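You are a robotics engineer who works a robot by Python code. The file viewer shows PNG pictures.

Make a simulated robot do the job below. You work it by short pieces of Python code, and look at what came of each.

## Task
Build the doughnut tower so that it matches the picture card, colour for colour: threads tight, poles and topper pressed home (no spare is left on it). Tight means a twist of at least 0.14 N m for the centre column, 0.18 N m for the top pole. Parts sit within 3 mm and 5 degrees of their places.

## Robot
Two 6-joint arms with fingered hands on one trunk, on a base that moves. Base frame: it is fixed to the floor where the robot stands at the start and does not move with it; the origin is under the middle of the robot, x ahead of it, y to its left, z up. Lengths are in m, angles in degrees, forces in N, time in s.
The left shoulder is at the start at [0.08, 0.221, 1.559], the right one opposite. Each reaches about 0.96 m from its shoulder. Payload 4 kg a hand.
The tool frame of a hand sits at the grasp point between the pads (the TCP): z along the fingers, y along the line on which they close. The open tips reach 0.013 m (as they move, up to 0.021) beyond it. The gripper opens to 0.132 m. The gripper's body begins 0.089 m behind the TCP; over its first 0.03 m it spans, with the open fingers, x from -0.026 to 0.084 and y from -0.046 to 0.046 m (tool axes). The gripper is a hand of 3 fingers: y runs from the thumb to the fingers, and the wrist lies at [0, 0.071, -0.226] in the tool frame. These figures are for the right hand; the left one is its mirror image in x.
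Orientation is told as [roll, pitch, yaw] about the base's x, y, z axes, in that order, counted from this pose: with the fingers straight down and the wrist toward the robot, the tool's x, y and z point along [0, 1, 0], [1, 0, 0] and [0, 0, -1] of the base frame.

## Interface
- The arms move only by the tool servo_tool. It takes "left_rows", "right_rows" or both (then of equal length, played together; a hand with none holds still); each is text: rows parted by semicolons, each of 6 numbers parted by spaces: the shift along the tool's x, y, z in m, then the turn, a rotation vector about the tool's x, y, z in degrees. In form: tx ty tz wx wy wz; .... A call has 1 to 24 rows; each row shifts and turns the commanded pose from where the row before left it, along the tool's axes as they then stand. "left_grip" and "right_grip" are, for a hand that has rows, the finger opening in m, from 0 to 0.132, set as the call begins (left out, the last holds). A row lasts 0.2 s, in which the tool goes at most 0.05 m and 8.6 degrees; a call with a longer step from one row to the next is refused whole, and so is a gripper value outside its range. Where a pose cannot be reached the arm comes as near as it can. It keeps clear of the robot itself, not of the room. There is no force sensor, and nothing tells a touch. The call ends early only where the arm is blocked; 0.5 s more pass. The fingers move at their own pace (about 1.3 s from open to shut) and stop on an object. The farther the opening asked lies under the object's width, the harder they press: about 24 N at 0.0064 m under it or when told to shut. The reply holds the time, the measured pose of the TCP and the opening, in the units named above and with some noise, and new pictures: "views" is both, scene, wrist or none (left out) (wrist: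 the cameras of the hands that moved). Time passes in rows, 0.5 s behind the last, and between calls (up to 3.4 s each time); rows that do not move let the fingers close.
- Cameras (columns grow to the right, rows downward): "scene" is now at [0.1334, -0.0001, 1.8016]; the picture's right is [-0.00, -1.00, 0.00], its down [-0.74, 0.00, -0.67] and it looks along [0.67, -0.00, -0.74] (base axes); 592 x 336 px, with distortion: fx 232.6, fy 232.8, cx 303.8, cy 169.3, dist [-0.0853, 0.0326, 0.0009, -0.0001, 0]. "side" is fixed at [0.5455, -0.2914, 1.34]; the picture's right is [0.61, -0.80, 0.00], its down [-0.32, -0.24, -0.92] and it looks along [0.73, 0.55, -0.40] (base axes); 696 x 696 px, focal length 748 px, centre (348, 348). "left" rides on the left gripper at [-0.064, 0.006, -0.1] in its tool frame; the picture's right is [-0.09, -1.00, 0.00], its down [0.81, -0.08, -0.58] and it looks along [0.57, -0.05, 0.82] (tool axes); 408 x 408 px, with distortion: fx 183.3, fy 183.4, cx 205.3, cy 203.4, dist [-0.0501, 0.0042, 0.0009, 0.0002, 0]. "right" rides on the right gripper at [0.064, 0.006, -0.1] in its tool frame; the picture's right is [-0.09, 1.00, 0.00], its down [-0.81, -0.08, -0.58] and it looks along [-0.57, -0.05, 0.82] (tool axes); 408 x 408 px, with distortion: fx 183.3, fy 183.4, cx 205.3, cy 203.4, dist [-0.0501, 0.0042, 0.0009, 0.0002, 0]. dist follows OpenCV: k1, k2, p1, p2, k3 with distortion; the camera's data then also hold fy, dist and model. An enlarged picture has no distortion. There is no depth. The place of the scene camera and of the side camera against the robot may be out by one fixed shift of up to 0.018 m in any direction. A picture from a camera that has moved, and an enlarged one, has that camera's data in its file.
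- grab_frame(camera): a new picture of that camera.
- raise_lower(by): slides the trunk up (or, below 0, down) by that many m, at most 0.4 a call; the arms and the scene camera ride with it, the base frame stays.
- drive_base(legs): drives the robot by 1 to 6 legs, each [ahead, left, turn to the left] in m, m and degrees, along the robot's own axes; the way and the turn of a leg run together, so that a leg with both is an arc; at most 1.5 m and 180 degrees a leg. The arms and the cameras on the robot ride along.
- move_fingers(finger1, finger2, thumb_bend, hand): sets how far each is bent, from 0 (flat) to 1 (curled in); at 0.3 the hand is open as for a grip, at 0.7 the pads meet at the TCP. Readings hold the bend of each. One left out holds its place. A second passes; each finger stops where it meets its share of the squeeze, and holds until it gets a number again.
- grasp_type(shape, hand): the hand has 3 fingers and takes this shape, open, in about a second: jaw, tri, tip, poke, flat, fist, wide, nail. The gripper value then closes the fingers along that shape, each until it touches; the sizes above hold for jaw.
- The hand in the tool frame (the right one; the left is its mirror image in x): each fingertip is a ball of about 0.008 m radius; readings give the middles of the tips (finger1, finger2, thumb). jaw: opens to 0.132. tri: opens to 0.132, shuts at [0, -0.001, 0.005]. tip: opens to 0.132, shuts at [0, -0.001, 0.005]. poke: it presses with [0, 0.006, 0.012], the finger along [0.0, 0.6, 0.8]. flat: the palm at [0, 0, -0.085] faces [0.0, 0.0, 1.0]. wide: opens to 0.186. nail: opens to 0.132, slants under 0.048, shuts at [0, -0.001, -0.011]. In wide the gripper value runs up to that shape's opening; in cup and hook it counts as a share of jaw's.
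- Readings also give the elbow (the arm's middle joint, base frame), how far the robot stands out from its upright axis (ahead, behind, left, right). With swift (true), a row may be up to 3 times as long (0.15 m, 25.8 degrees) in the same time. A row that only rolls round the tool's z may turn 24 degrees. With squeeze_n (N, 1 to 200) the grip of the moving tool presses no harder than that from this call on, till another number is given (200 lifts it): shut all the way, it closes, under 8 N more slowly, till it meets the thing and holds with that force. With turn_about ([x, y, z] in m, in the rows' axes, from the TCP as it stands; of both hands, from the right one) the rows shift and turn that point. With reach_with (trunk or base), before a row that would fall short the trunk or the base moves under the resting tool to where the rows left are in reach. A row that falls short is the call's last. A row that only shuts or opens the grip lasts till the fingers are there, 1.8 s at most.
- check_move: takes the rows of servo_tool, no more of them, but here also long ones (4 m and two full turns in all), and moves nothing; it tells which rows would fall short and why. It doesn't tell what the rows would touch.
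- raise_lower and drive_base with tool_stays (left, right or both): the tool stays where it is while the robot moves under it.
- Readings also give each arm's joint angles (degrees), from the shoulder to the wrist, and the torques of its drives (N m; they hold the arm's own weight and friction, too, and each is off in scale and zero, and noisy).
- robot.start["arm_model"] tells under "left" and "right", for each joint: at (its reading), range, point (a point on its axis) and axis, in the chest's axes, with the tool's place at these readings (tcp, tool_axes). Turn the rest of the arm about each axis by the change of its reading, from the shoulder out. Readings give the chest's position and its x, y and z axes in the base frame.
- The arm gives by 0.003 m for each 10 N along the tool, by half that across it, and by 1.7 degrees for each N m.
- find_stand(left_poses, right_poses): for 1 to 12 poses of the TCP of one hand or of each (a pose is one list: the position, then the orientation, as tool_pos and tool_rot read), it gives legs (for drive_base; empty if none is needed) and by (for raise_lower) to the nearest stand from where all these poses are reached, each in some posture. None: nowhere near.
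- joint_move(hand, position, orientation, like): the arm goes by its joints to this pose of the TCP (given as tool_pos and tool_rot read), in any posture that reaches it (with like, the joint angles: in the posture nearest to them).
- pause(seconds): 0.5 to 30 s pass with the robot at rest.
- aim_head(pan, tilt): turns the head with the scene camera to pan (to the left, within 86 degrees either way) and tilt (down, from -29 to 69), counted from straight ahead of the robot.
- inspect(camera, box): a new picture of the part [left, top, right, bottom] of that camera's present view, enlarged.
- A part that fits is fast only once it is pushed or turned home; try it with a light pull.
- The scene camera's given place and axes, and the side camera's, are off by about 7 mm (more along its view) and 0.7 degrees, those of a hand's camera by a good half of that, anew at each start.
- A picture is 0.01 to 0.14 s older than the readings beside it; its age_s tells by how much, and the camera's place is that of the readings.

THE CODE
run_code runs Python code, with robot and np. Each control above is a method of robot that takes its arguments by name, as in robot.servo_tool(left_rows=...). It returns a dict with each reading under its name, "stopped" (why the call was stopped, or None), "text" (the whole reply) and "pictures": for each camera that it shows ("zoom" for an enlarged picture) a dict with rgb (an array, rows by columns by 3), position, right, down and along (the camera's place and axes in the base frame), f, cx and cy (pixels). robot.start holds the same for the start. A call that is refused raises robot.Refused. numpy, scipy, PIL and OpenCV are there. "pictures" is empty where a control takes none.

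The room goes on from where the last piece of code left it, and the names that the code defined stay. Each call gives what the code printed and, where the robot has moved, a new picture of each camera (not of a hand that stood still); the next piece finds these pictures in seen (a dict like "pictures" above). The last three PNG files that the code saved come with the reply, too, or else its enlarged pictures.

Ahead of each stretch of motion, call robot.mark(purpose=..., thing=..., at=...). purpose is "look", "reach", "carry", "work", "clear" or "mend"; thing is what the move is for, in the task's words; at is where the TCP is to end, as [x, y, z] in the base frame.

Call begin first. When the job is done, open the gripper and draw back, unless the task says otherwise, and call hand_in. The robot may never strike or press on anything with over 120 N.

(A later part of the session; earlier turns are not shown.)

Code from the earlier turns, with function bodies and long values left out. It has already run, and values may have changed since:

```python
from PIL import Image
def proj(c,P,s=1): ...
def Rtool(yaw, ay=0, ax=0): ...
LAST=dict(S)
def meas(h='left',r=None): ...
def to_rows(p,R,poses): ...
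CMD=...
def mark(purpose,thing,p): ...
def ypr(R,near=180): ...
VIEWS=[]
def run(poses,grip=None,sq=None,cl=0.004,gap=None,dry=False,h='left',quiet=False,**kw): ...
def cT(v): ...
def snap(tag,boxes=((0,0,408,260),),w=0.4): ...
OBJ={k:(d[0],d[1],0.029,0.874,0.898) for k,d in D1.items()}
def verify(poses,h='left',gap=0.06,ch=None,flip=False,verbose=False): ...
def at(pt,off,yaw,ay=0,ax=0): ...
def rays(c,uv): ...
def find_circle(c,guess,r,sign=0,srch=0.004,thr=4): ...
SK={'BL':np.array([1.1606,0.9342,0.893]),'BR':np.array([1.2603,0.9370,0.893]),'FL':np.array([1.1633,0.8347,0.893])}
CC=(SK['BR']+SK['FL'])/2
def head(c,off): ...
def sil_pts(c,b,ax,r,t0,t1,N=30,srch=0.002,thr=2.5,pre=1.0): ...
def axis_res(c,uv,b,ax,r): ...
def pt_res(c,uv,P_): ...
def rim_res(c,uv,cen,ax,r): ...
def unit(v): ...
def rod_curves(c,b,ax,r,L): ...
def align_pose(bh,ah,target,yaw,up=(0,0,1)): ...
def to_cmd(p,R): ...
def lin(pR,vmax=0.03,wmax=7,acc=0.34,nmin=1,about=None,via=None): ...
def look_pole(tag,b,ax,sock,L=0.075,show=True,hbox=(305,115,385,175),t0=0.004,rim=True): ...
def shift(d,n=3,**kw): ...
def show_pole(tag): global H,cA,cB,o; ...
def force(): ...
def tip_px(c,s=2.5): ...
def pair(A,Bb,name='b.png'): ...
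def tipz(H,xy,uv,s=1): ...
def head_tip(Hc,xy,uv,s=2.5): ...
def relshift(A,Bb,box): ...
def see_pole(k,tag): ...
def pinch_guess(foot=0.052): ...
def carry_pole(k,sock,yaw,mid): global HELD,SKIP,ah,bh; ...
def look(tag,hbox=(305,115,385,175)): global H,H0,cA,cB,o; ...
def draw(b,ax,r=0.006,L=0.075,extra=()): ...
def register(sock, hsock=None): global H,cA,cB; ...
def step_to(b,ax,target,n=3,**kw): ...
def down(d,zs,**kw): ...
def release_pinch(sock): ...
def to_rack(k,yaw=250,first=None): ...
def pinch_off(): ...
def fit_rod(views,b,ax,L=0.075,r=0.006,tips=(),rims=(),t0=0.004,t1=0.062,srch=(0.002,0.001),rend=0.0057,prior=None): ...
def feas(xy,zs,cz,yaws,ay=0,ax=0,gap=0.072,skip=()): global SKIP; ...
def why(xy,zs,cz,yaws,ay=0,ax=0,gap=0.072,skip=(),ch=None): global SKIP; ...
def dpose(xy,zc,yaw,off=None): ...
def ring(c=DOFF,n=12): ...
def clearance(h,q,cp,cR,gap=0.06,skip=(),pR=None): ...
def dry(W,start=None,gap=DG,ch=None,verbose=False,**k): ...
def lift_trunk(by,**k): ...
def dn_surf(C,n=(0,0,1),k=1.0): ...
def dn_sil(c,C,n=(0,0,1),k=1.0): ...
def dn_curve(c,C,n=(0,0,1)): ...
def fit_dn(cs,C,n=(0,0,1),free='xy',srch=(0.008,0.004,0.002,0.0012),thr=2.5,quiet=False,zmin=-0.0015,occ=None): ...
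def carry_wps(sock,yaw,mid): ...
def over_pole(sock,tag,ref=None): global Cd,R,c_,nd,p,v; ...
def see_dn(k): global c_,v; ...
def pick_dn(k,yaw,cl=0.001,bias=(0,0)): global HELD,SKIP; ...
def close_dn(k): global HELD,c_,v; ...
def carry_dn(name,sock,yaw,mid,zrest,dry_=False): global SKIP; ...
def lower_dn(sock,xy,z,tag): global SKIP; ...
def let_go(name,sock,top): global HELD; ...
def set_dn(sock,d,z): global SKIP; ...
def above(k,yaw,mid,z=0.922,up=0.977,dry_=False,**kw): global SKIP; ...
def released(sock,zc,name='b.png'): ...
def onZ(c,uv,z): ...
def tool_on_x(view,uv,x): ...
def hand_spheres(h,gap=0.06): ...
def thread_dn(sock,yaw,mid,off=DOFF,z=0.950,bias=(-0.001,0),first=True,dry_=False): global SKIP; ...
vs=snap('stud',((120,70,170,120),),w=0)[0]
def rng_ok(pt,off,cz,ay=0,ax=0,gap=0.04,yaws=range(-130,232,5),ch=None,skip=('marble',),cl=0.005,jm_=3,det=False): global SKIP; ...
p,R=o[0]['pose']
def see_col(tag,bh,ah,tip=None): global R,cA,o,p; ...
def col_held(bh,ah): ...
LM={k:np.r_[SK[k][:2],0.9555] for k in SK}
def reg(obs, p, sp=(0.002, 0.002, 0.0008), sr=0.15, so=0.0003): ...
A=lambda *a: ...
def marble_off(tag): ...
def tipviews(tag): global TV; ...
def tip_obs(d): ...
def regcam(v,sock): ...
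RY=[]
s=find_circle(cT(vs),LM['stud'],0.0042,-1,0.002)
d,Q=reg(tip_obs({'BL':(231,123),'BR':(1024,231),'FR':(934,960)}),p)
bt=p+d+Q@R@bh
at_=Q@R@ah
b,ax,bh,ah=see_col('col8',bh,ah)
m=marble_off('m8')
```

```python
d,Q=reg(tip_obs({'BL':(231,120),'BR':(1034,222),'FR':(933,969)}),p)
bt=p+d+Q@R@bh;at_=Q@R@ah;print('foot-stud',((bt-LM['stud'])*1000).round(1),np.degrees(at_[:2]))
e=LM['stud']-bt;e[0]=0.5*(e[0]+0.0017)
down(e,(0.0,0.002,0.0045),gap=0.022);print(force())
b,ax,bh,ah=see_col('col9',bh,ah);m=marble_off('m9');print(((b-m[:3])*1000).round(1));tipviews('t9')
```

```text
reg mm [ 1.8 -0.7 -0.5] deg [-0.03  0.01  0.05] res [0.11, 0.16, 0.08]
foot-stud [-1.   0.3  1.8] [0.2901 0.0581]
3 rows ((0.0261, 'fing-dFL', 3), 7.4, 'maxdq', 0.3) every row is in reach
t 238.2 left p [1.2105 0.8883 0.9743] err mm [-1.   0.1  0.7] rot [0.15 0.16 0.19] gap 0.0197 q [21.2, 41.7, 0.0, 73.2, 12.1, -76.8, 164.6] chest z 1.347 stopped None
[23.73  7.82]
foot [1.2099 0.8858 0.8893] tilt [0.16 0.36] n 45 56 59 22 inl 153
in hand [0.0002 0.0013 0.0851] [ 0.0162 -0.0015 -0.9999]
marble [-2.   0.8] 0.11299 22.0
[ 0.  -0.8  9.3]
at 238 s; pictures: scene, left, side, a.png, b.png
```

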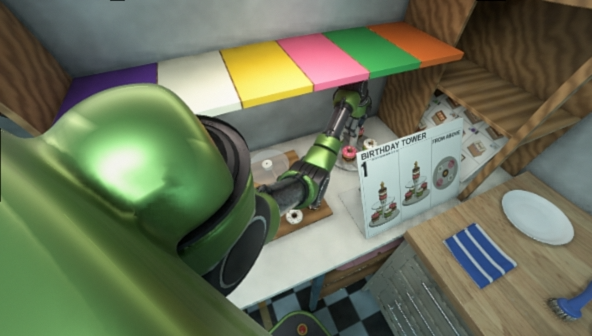

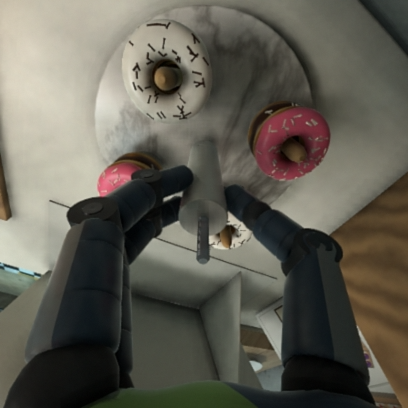

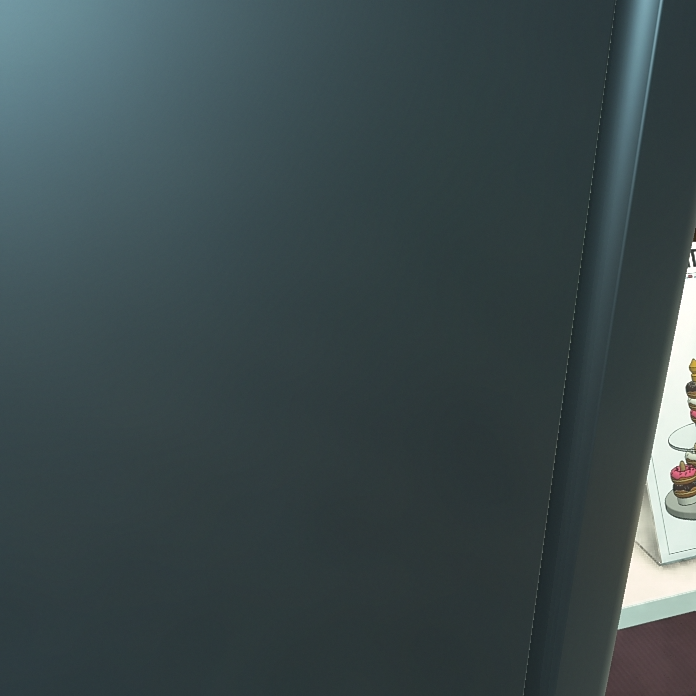

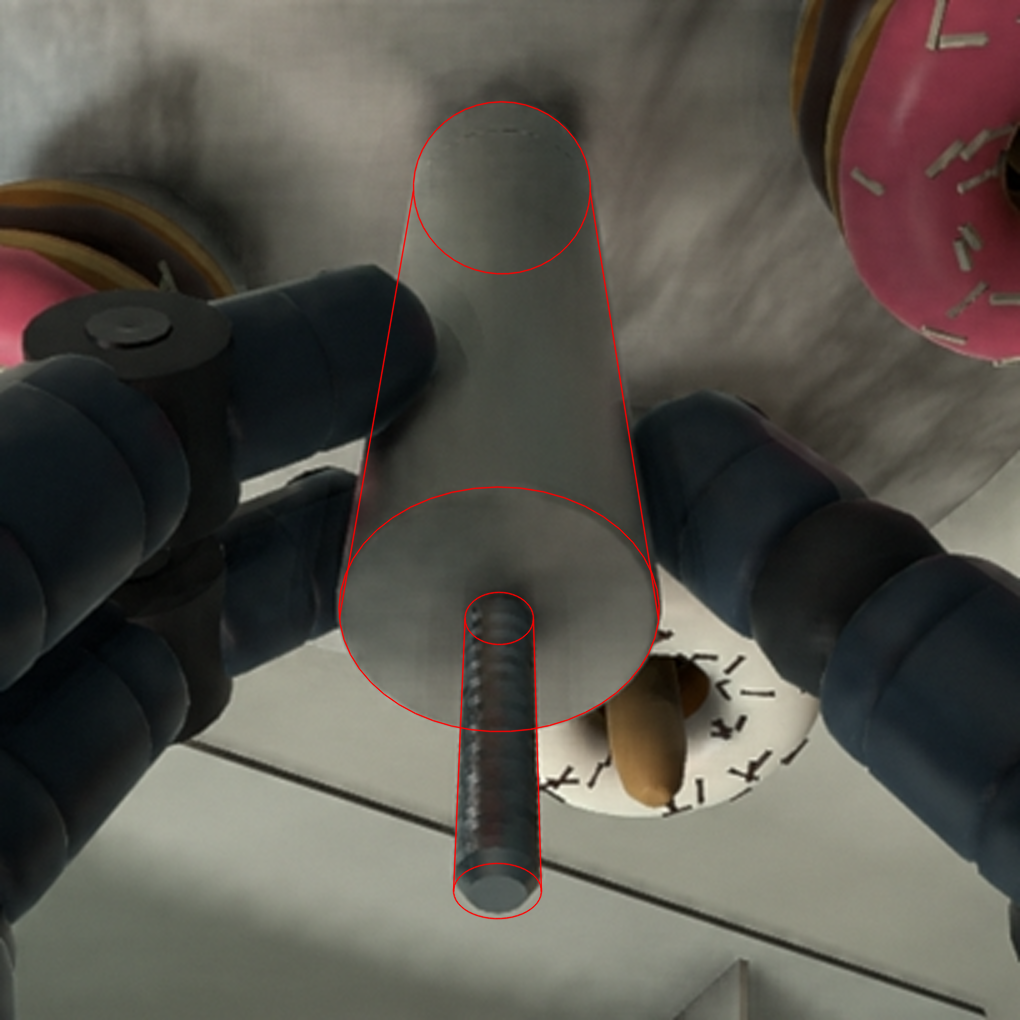

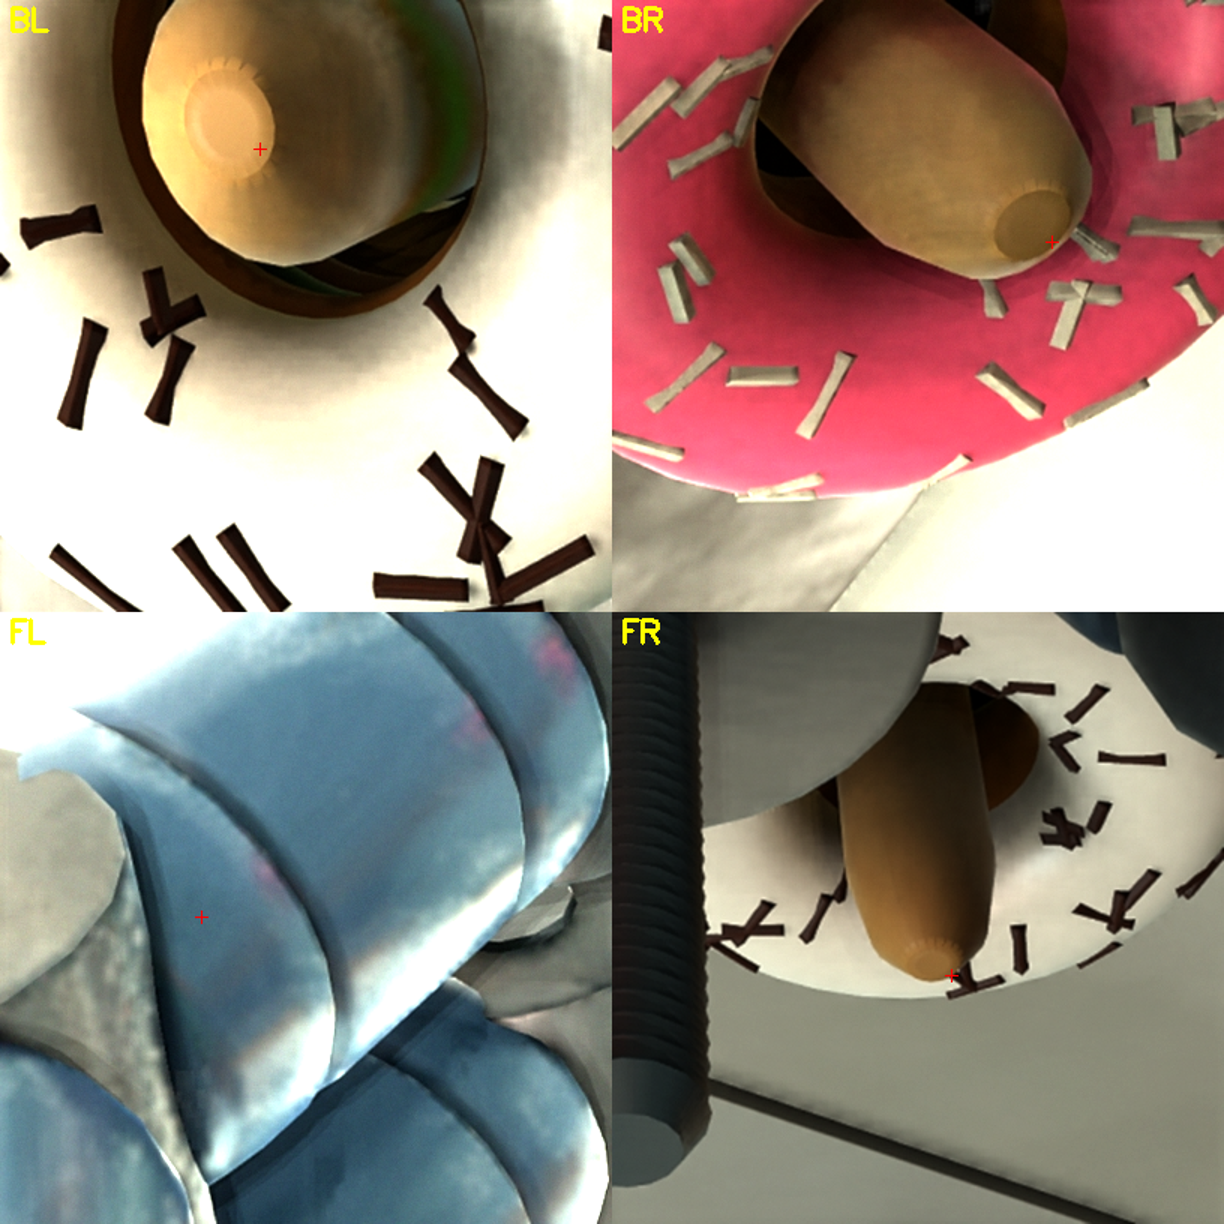

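```python
d,Q=reg(tip_obs({'BL':(229,125),'BR':(1032,226),'FR':(934,965)}),p)
bt=p+d+Q@R@bh;print('foot-stud',((bt-LM['stud'])*1000).round(1))
down(np.array([0,0.0002,0]),(0.002,0.004),gap=0.022);print(force())
b,ax,bh,ah=see_col('col10',bh,ah);m=marble_off('m10');print(((b-m[:3])*1000).round(1))
```

```text
reg mm [ 1.6 -0.1  0.2] deg [-0.01 -0.01  0.02] res [0.02, 0.04, 0.07]
foot-stud [-0.4 -0.3 -2. ]
2 rows ((0.0231, 'fing-dFL', 2), 7.6, 'maxdq', 0.3) every row is in reach
t 238.9 left p [1.2133 0.8885 0.9707] err mm [1.7 0.1 1.1] rot [0.11 0.26 0.19] gap 0.0197 q [21.1, 41.7, 0.0, 72.5, 12.1, -76.1, 164.6] chest z 1.347 stopped None
[24.51  8.49]
foot [1.2124 0.8858 0.8857] tilt [0.27 0.59] n 47 50 58 22 inl 151
in hand [0.0004 0.0014 0.085 ] [ 0.0133 -0.0031 -0.9999]
marble [-0.   0.7] 0.11329 27.0
[ 0.6 -0.8  5.7]
at 239 s; pictures: scene, left, side, a.png
```

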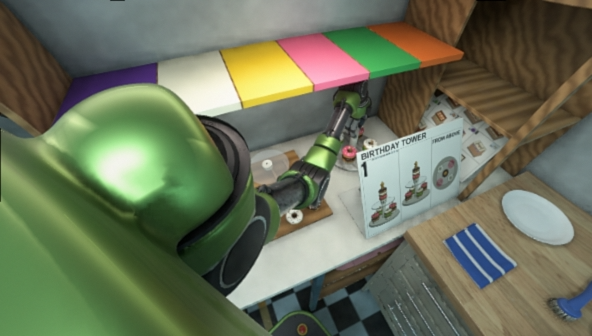

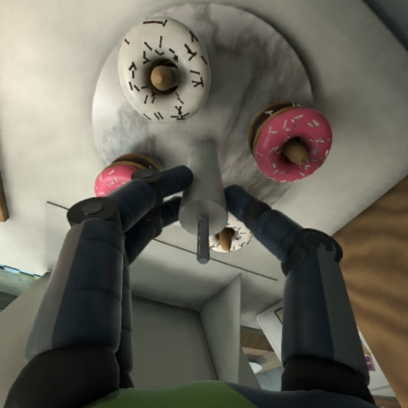

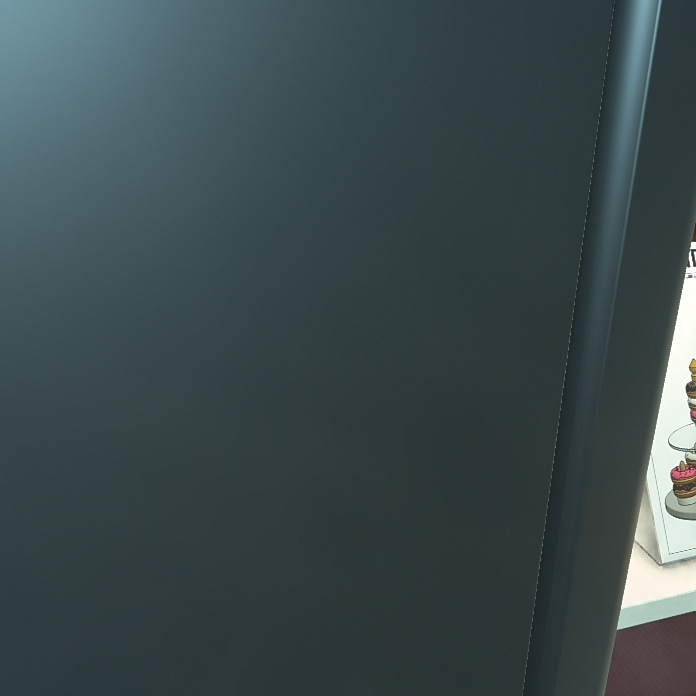

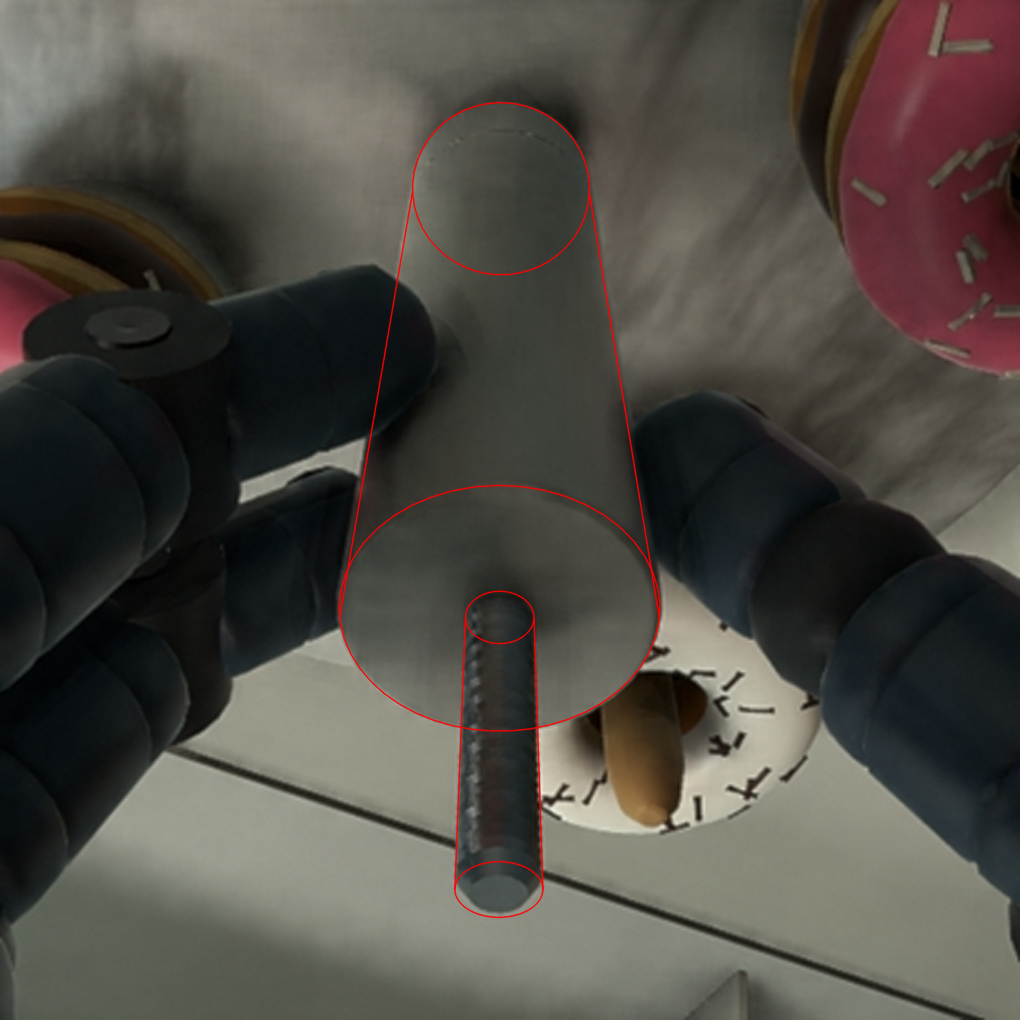

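```python
down(np.zeros(3),(0.0025,0.005),gap=0.022);print(force())
b,ax,bh,ah=see_col('col11',bh,ah);m=marble_off('m11');print(((b-m[:3])*1000).round(1));tipviews('t11')
```

```text
2 rows ((0.0196, 'fing-dFL', 2), 7.7, 'maxdq', 0.3) every row is in reach
t 239.4 left p [1.2126 0.8872 0.9667] err mm [ 1.  -1.2  2.1] rot [0.15 0.16 0.19] gap 0.0196 q [21.1, 41.3, 0.0, 72.6, 12.1, -75.8, 164.5] chest z 1.347 stopped None
[22.39  8.2 ]
foot [1.2118 0.884  0.8818] tilt [0.18 0.99] n 46 54 58 21 inl 145
in hand [0.0008 0.0017 0.0849] [ 0.0063 -0.0061 -1.    ]
marble [-0.7 -0.6] 0.11286 32.0
[ 0.7 -1.2  1.8]
at 239 s; pictures: scene, left, side, a.png, b.png
```

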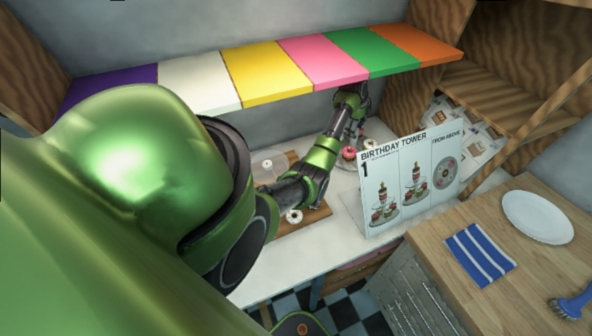

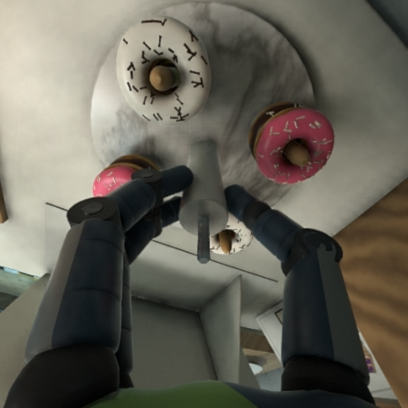

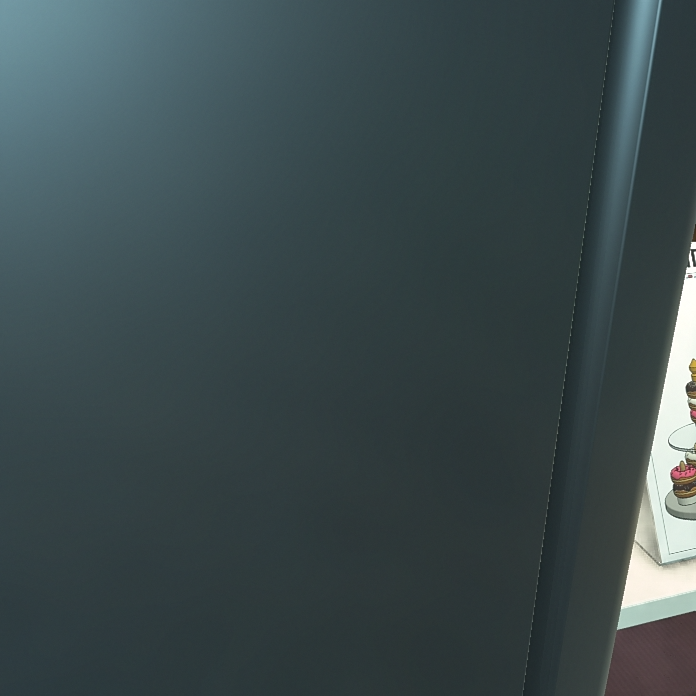

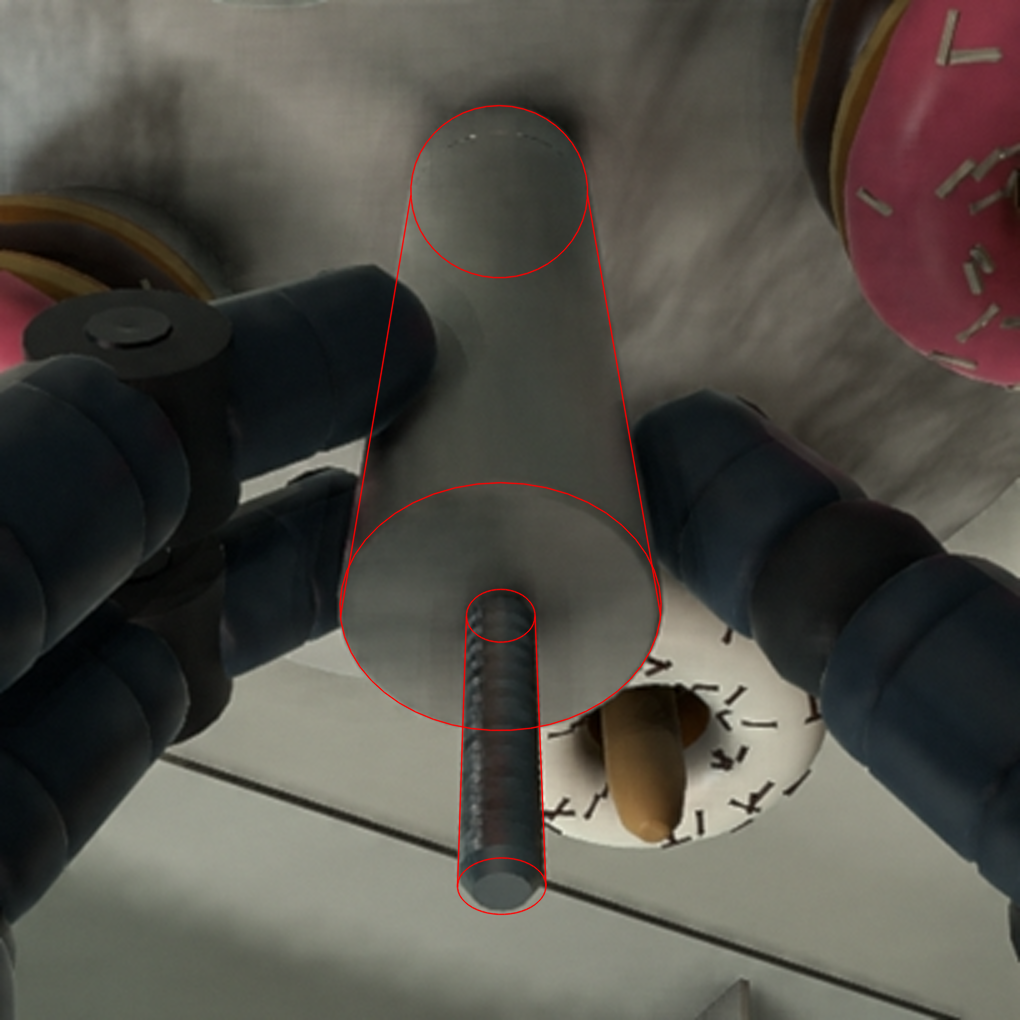

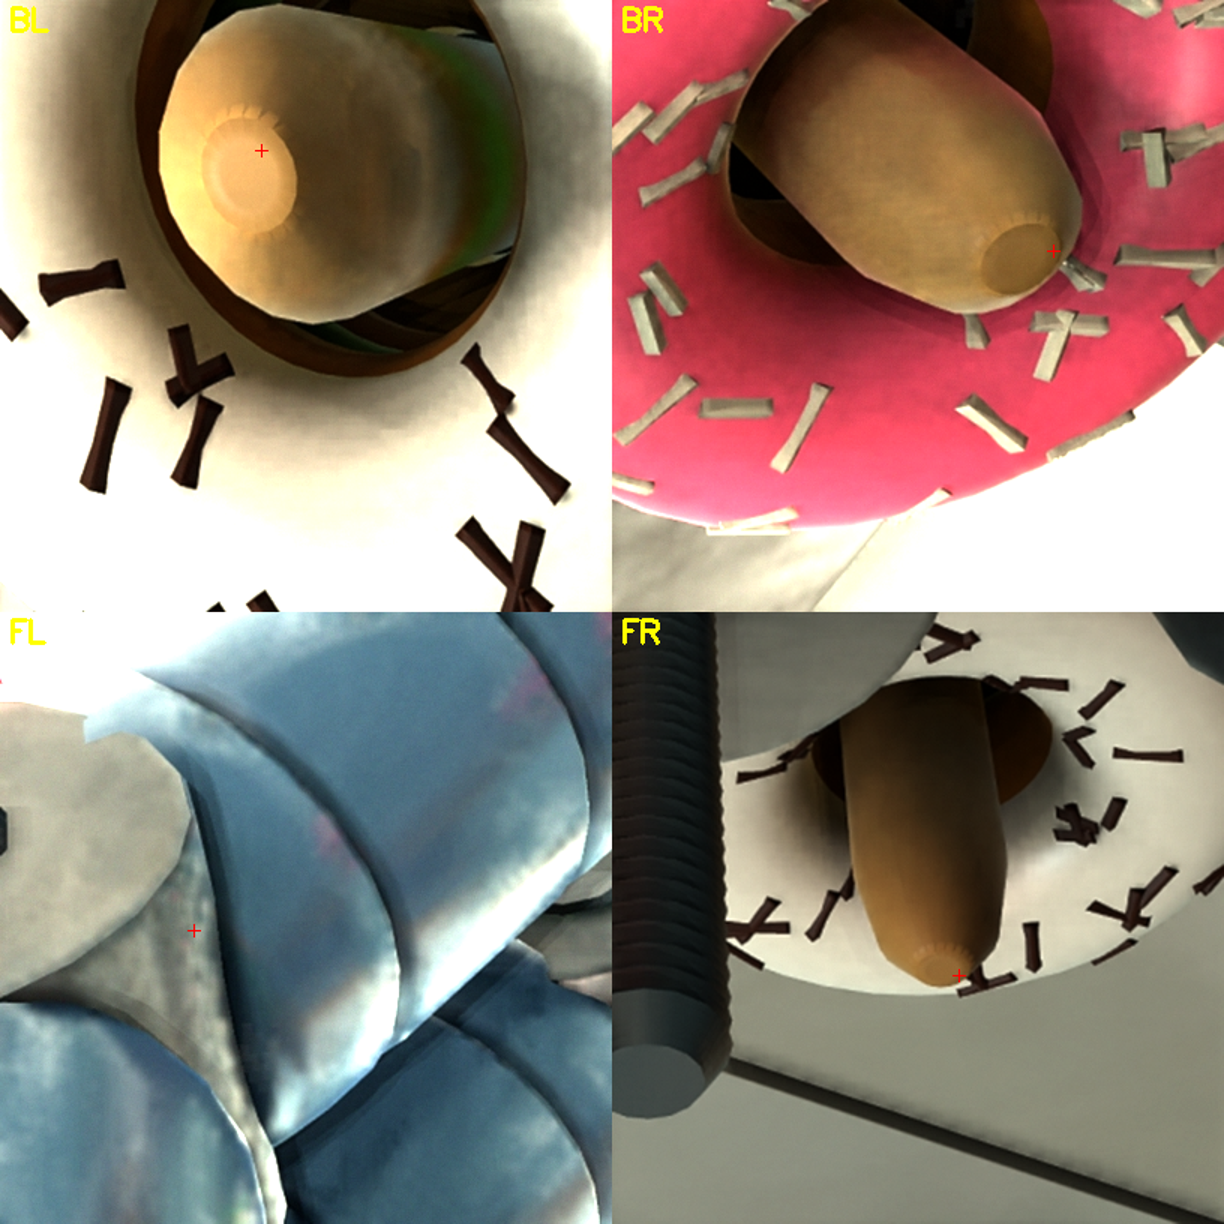

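```python
d,Q=reg(tip_obs({'BL':(249,175),'BR':(1021,258),'FR':(941,971)}),p)
bt=p+d+Q@R@bh;print('foot-stud',((bt-LM['stud'])*1000).round(1),'true-cmd',((p+d-CMD['left'][0])*1000).round(1))
print(why(CC,(0.9645,),1.347,range(110,125,3),gap=0.036,skip=('marble',)))
CO=np.array([0.0003,0.0012,0.0]);CX=np.array([1.2118-0.001,0.8860+0.0002])
def col_pose(yaw,z): w=at([*CX,z],CO,yaw);return np.array(w[:3]),Rtool(yaw)
def roll(y0,y1,z,mx=20,**kw):
    D=y0-y1;n=int(np.ceil(abs(D)/mx))+2;w=np.minimum(1,np.minimum((np.arange(n)+1)*0.4,(n-np.arange(n))*0.4));ys=y0-np.cumsum(w)/w.sum()*D
    PS=[col_pose(y,z) for y in ys];print(len(PS),verify(PS,gap=0.036))
    rows=np.array([[0,0,0,0,0,a] for a in np.round(w/w.sum()*D,3)]);return PS,rows
PS,rows=roll(203,116,0.9645);print(rows[:,5]);print(np.round(to_rows(*col_pose(203,0.9645),PS)[0],4))
```

```text
reg mm [0.5 1.1 0.9] deg [-0.   -0.02  0.04] res [0.14, 0.05, 0.13]
foot-stud [ 0.6 -0.9 -8.8] true-cmd [ 1.5 -0.   3. ]
110:12 elbow-shelf j8 | 113:13 fing-dBL j9 | 116:13 fing-dBL j9 | 119:13 fing-dBL j10 | 122:14 fing-dBL j11
7 ((0.0138, 'fing-dBL', 3), 9.7, 'maxdq', 15.5)
[ 6.444 12.889 16.111 16.111 16.111 12.889  6.444]
[[ 0.0001 -0.      0.      0.      0.      6.444 ]
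 [ 0.0003 -0.      0.      0.      0.     12.889 ]
 [ 0.0004 -0.      0.      0.      0.     16.111 ]
 [ 0.0003 -0.      0.      0.      0.     16.112 ]
 [ 0.0004 -0.      0.      0.      0.     16.111 ]
 [ 0.0003 -0.      0.      0.      0.     12.889 ]
 [ 0.0001 -0.      0.      0.      0.      6.444 ]]
at 239 s; pictures: none, as the robot has not moved
```

```python
mark('work','centre column',col_pose(116,0.9645)[0])
TQ=lambda:np.array(LAST['left_joint torques'])
def stroke(y0,y1,z,first=None,mx=20,**kw):
    PS,rows=roll(y0,y1,z,mx);PS=(first or [])+PS
    run(PS,gap=0.036,quiet=True,**kw);p,_=meas();print('t',LAST['t'],'yaw',ypr(meas()[1],y1).round(1),'z',round(p[2],4),'err',((p-CMD['left'][0])*1000).round(1),'gap',LAST['left_finger_gap'],'tq',TQ())
try: stroke(203,116,0.9645,first=[col_pose(203,0.9645)])
except robot.Refused as e: print('refused',e)
else:
    b,ax,bh,ah=see_col('col12',bh,ah);m=marble_off('m12');print(((b-m[:3])*1000).round(1))
```

```text
7 ((0.0138, 'fing-dBL', 3), 9.7, 'maxdq', 15.5)
t 241.5 yaw [116.2  -0.4   0. ] z 0.9658 err [ 0.5 -1.1  1.3] gap 0.0199 tq [ 2.4  24.25  0.68  6.52 -0.84 -0.56  0.05]
foot [1.2109 0.8846 0.8808] tilt [-0.88 -0.65] n 53 60 60 22 inl 155
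in hand [0.0014 0.001  0.085 ] [ 0.0118 -0.0034 -0.9999]
marble [ 0.8 -0.3] 0.11316 19.0
[-1.7 -1.   0.8]
at 241 s; pictures: scene, left, side, a.png
```

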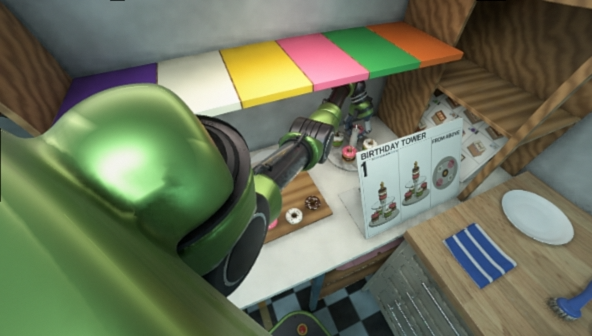

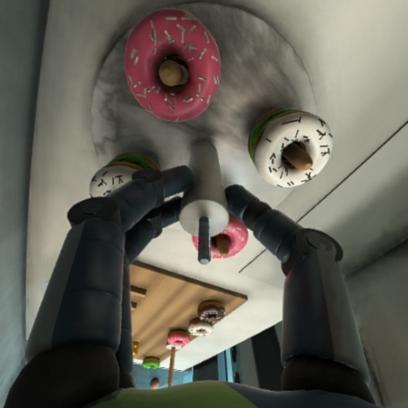

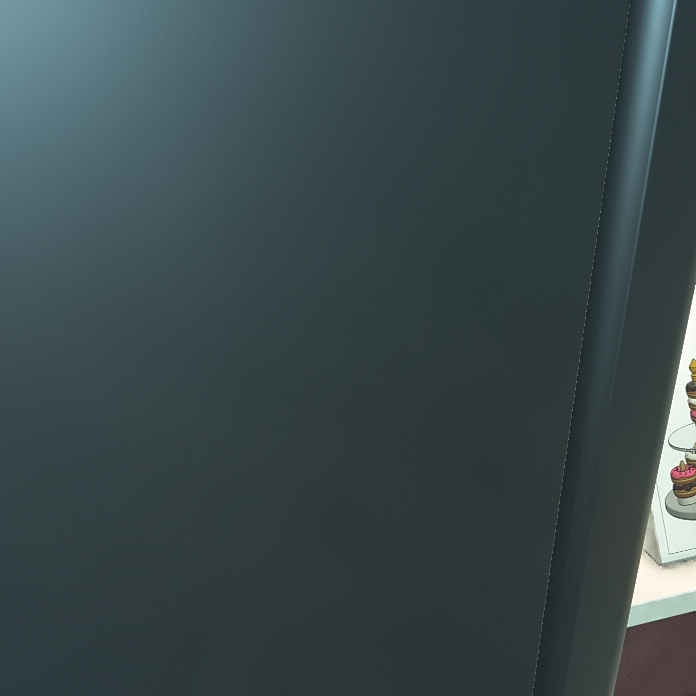

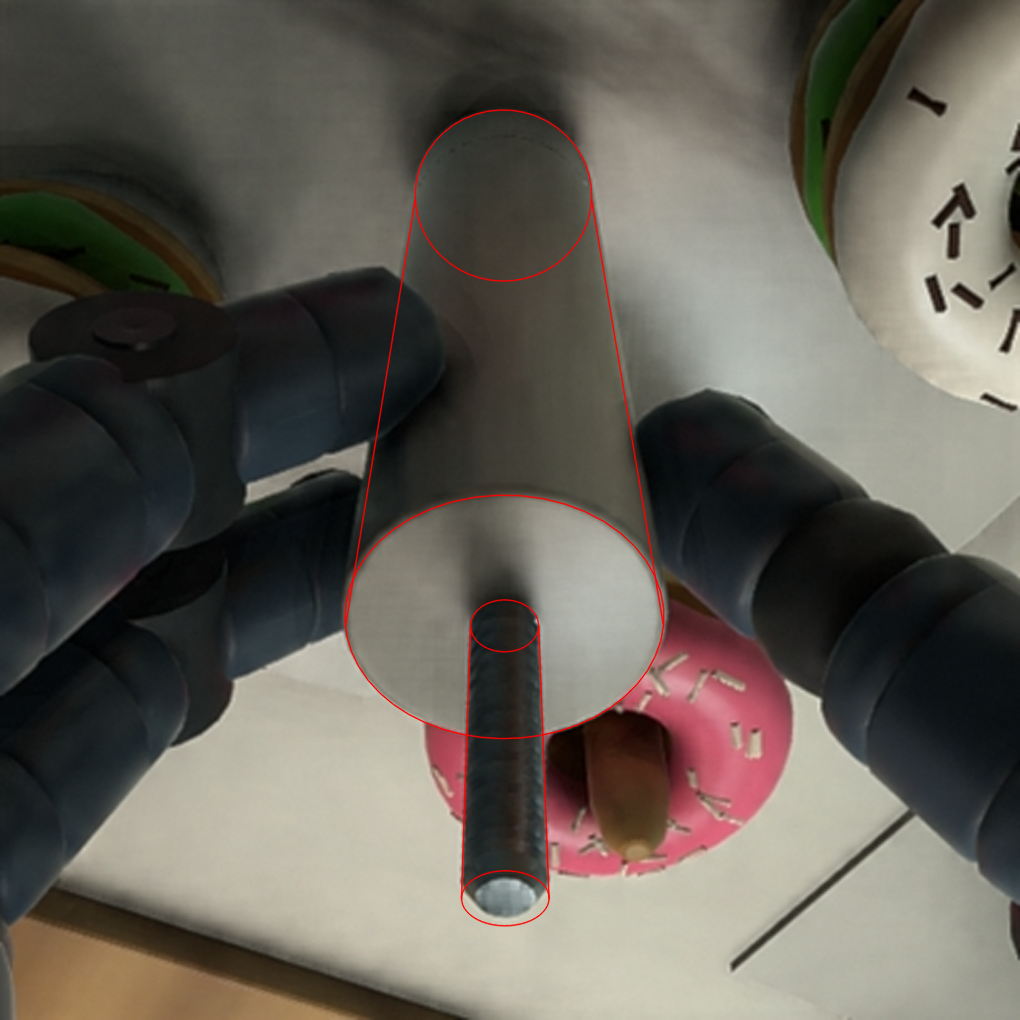

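```python
HELD=None;OBJ['column']=(*CC[:2],0.014,0.88,0.986);OBJ['colstud']=(*CC[:2],0.003,0.98,1.015);SKIP={'marble','column'}
def cycle(y_now,ya=205,yb=113,z=0.9645,sq=10):
    stroke(y_now,ya,z,first=[CMD['left']],grip=0.036,mx=24)
    stroke(ya,yb,z,first=[CMD['left']],grip=0,sq=sq,mx=24)
def colz(tag):
    c=cT(snap(tag,((170,180,240,275),),w=0)[0]);return c
cycle(116);b,ax,bh,ah=see_col('col13',bh,ah)
cycle(113);b,ax,bh,ah=see_col('col14',bh,ah)
```

```text
6 ((0.0137, 'fing-dBL', 3), 5.7, 'maxdq', 19.3)
t 244.2 yaw [205.    0.3   0. ] z 0.9642 err [-1.5  0.2 -0.3] gap 0.035 tq [-0.28 23.18  0.64  7.93 -0.09  0.36 -0.08]
6 ((0.0137, 'fing-dBL', 3), 9.5, 'maxdq', 19.9)
t 247.0 yaw [112.9   0.    0.2] z 0.9634 err [ 0.8 -0.3 -1.1] gap 0.0191 tq [ 2.31 27.73  0.74  7.88 -0.56 -0.28 -0.09]
foot [1.2108 0.8856 0.8785] tilt [-1.42 -0.84] n 49 54 59 21 inl 144
in hand [0.0012 0.0014 0.0849] [ 0.0284 -0.0073 -0.9996]
6 ((0.0137, 'fing-dBL', 3), 5.6, 'maxdq', 19.8)
t 249.8 yaw [205.2   0.3   0. ] z 0.9644 err [-0.3  0.9 -0.1] gap 0.0368 tq [-0.43 22.32  0.83  8.36 -0.06  0.44 -0.13]
6 ((0.0137, 'fing-dBL', 3), 9.5, 'maxdq', 19.9)
t 252.3 yaw [113.1   0.   -0.2] z 0.963 err [ 1.7  1.3 -1.5] gap 0.0228 tq [ 0.98 28.86  1.01  8.05  0.01 -0.47 -0.11]
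foot [1.2125 0.886  0.8783] tilt [-1.05 -0.71] n 48 58 60 21 inl 149
in hand [ 0.0009 -0.0005  0.0847] [ 0.0217 -0.0008 -0.9998]
at 252 s; pictures: scene, left, side, a.png
```

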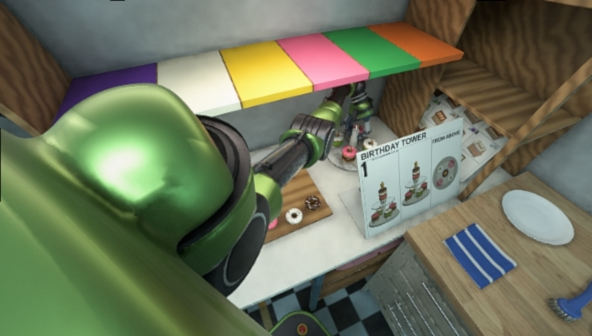

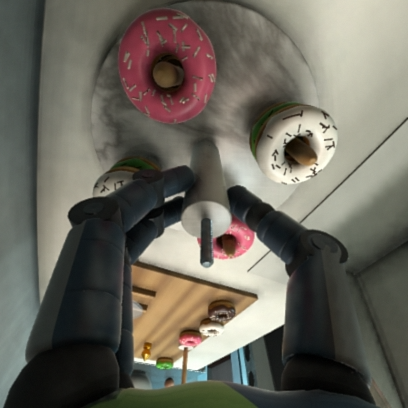

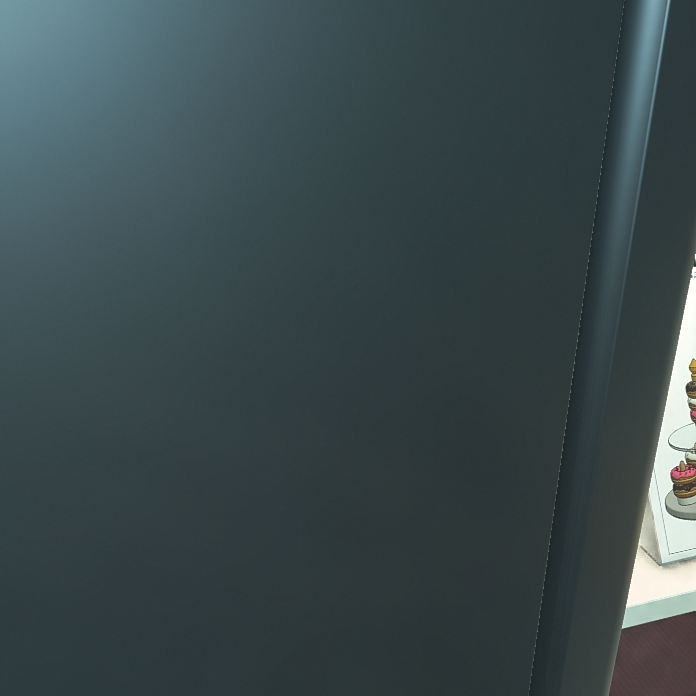

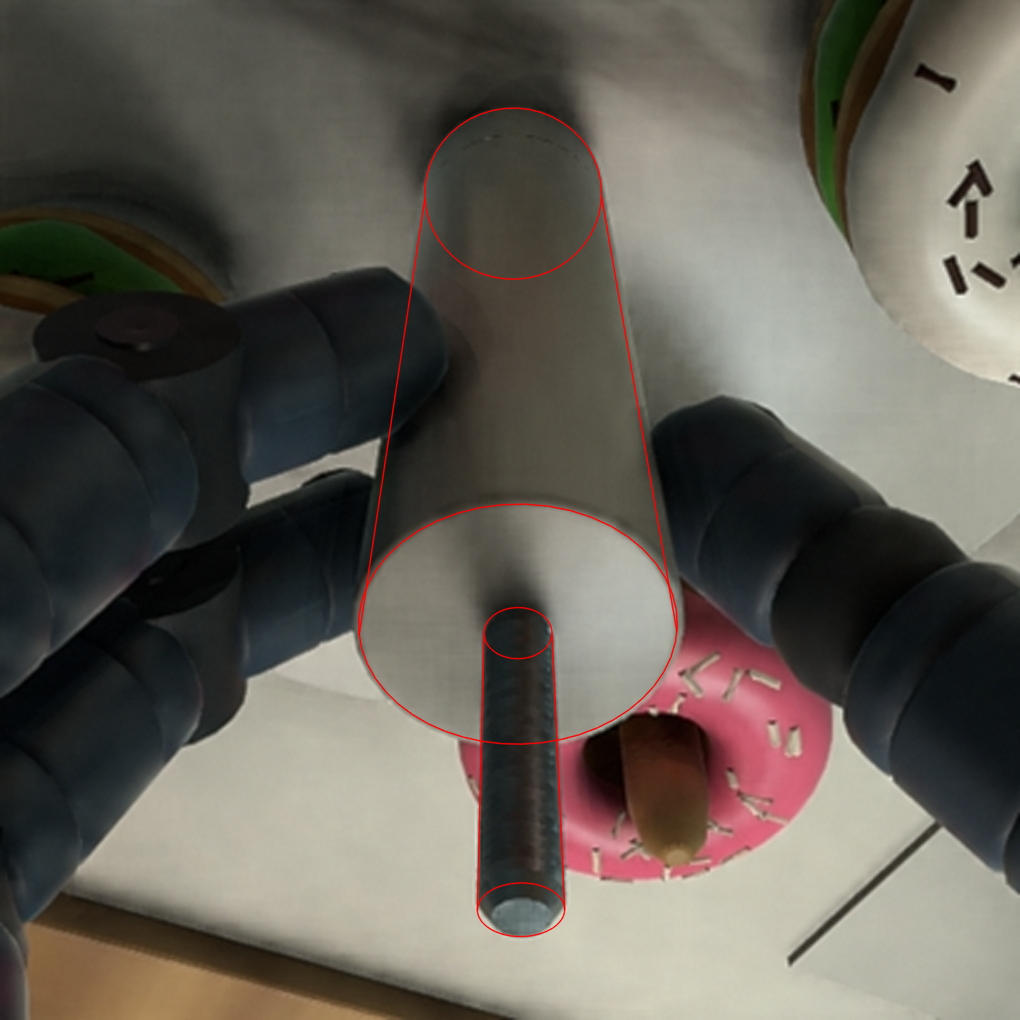

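```python
r=robot.grab_frame(camera='left');print([k for k in r if k!='pictures']);r=robot.check_move(left_rows='0 0 0 0 0 0');print([k for k in r])
def stud_pic(tag,name):
    v=snap(tag,((180,225,232,277),),w=0)[0];im=np.asarray(v['rgb']).astype(np.float32);im=np.clip((im/np.percentile(im,97))**0.7*255,0,255).astype(np.uint8)
    Image.fromarray(im).resize((1020,1020),Image.BICUBIC).save(name);return v
s14=stud_pic('s14','a.png')
v=snap('ring',((180,125,230,175),),w=0)[0];im=np.asarray(v['rgb']).astype(np.float32);Image.fromarray(np.clip((im/np.percentile(im,99))*255,0,255).astype(np.uint8)).resize((1020,1020),Image.BICUBIC).save('b.png')
```

```text
['stopped', 'text', 'taken']
['stopped', 'text', 'every row is in reach', 'left fingertips at the last pose, as now bent (base frame)', 'pictures']
at 252 s; pictures: scene, side, a.png, b.png
```

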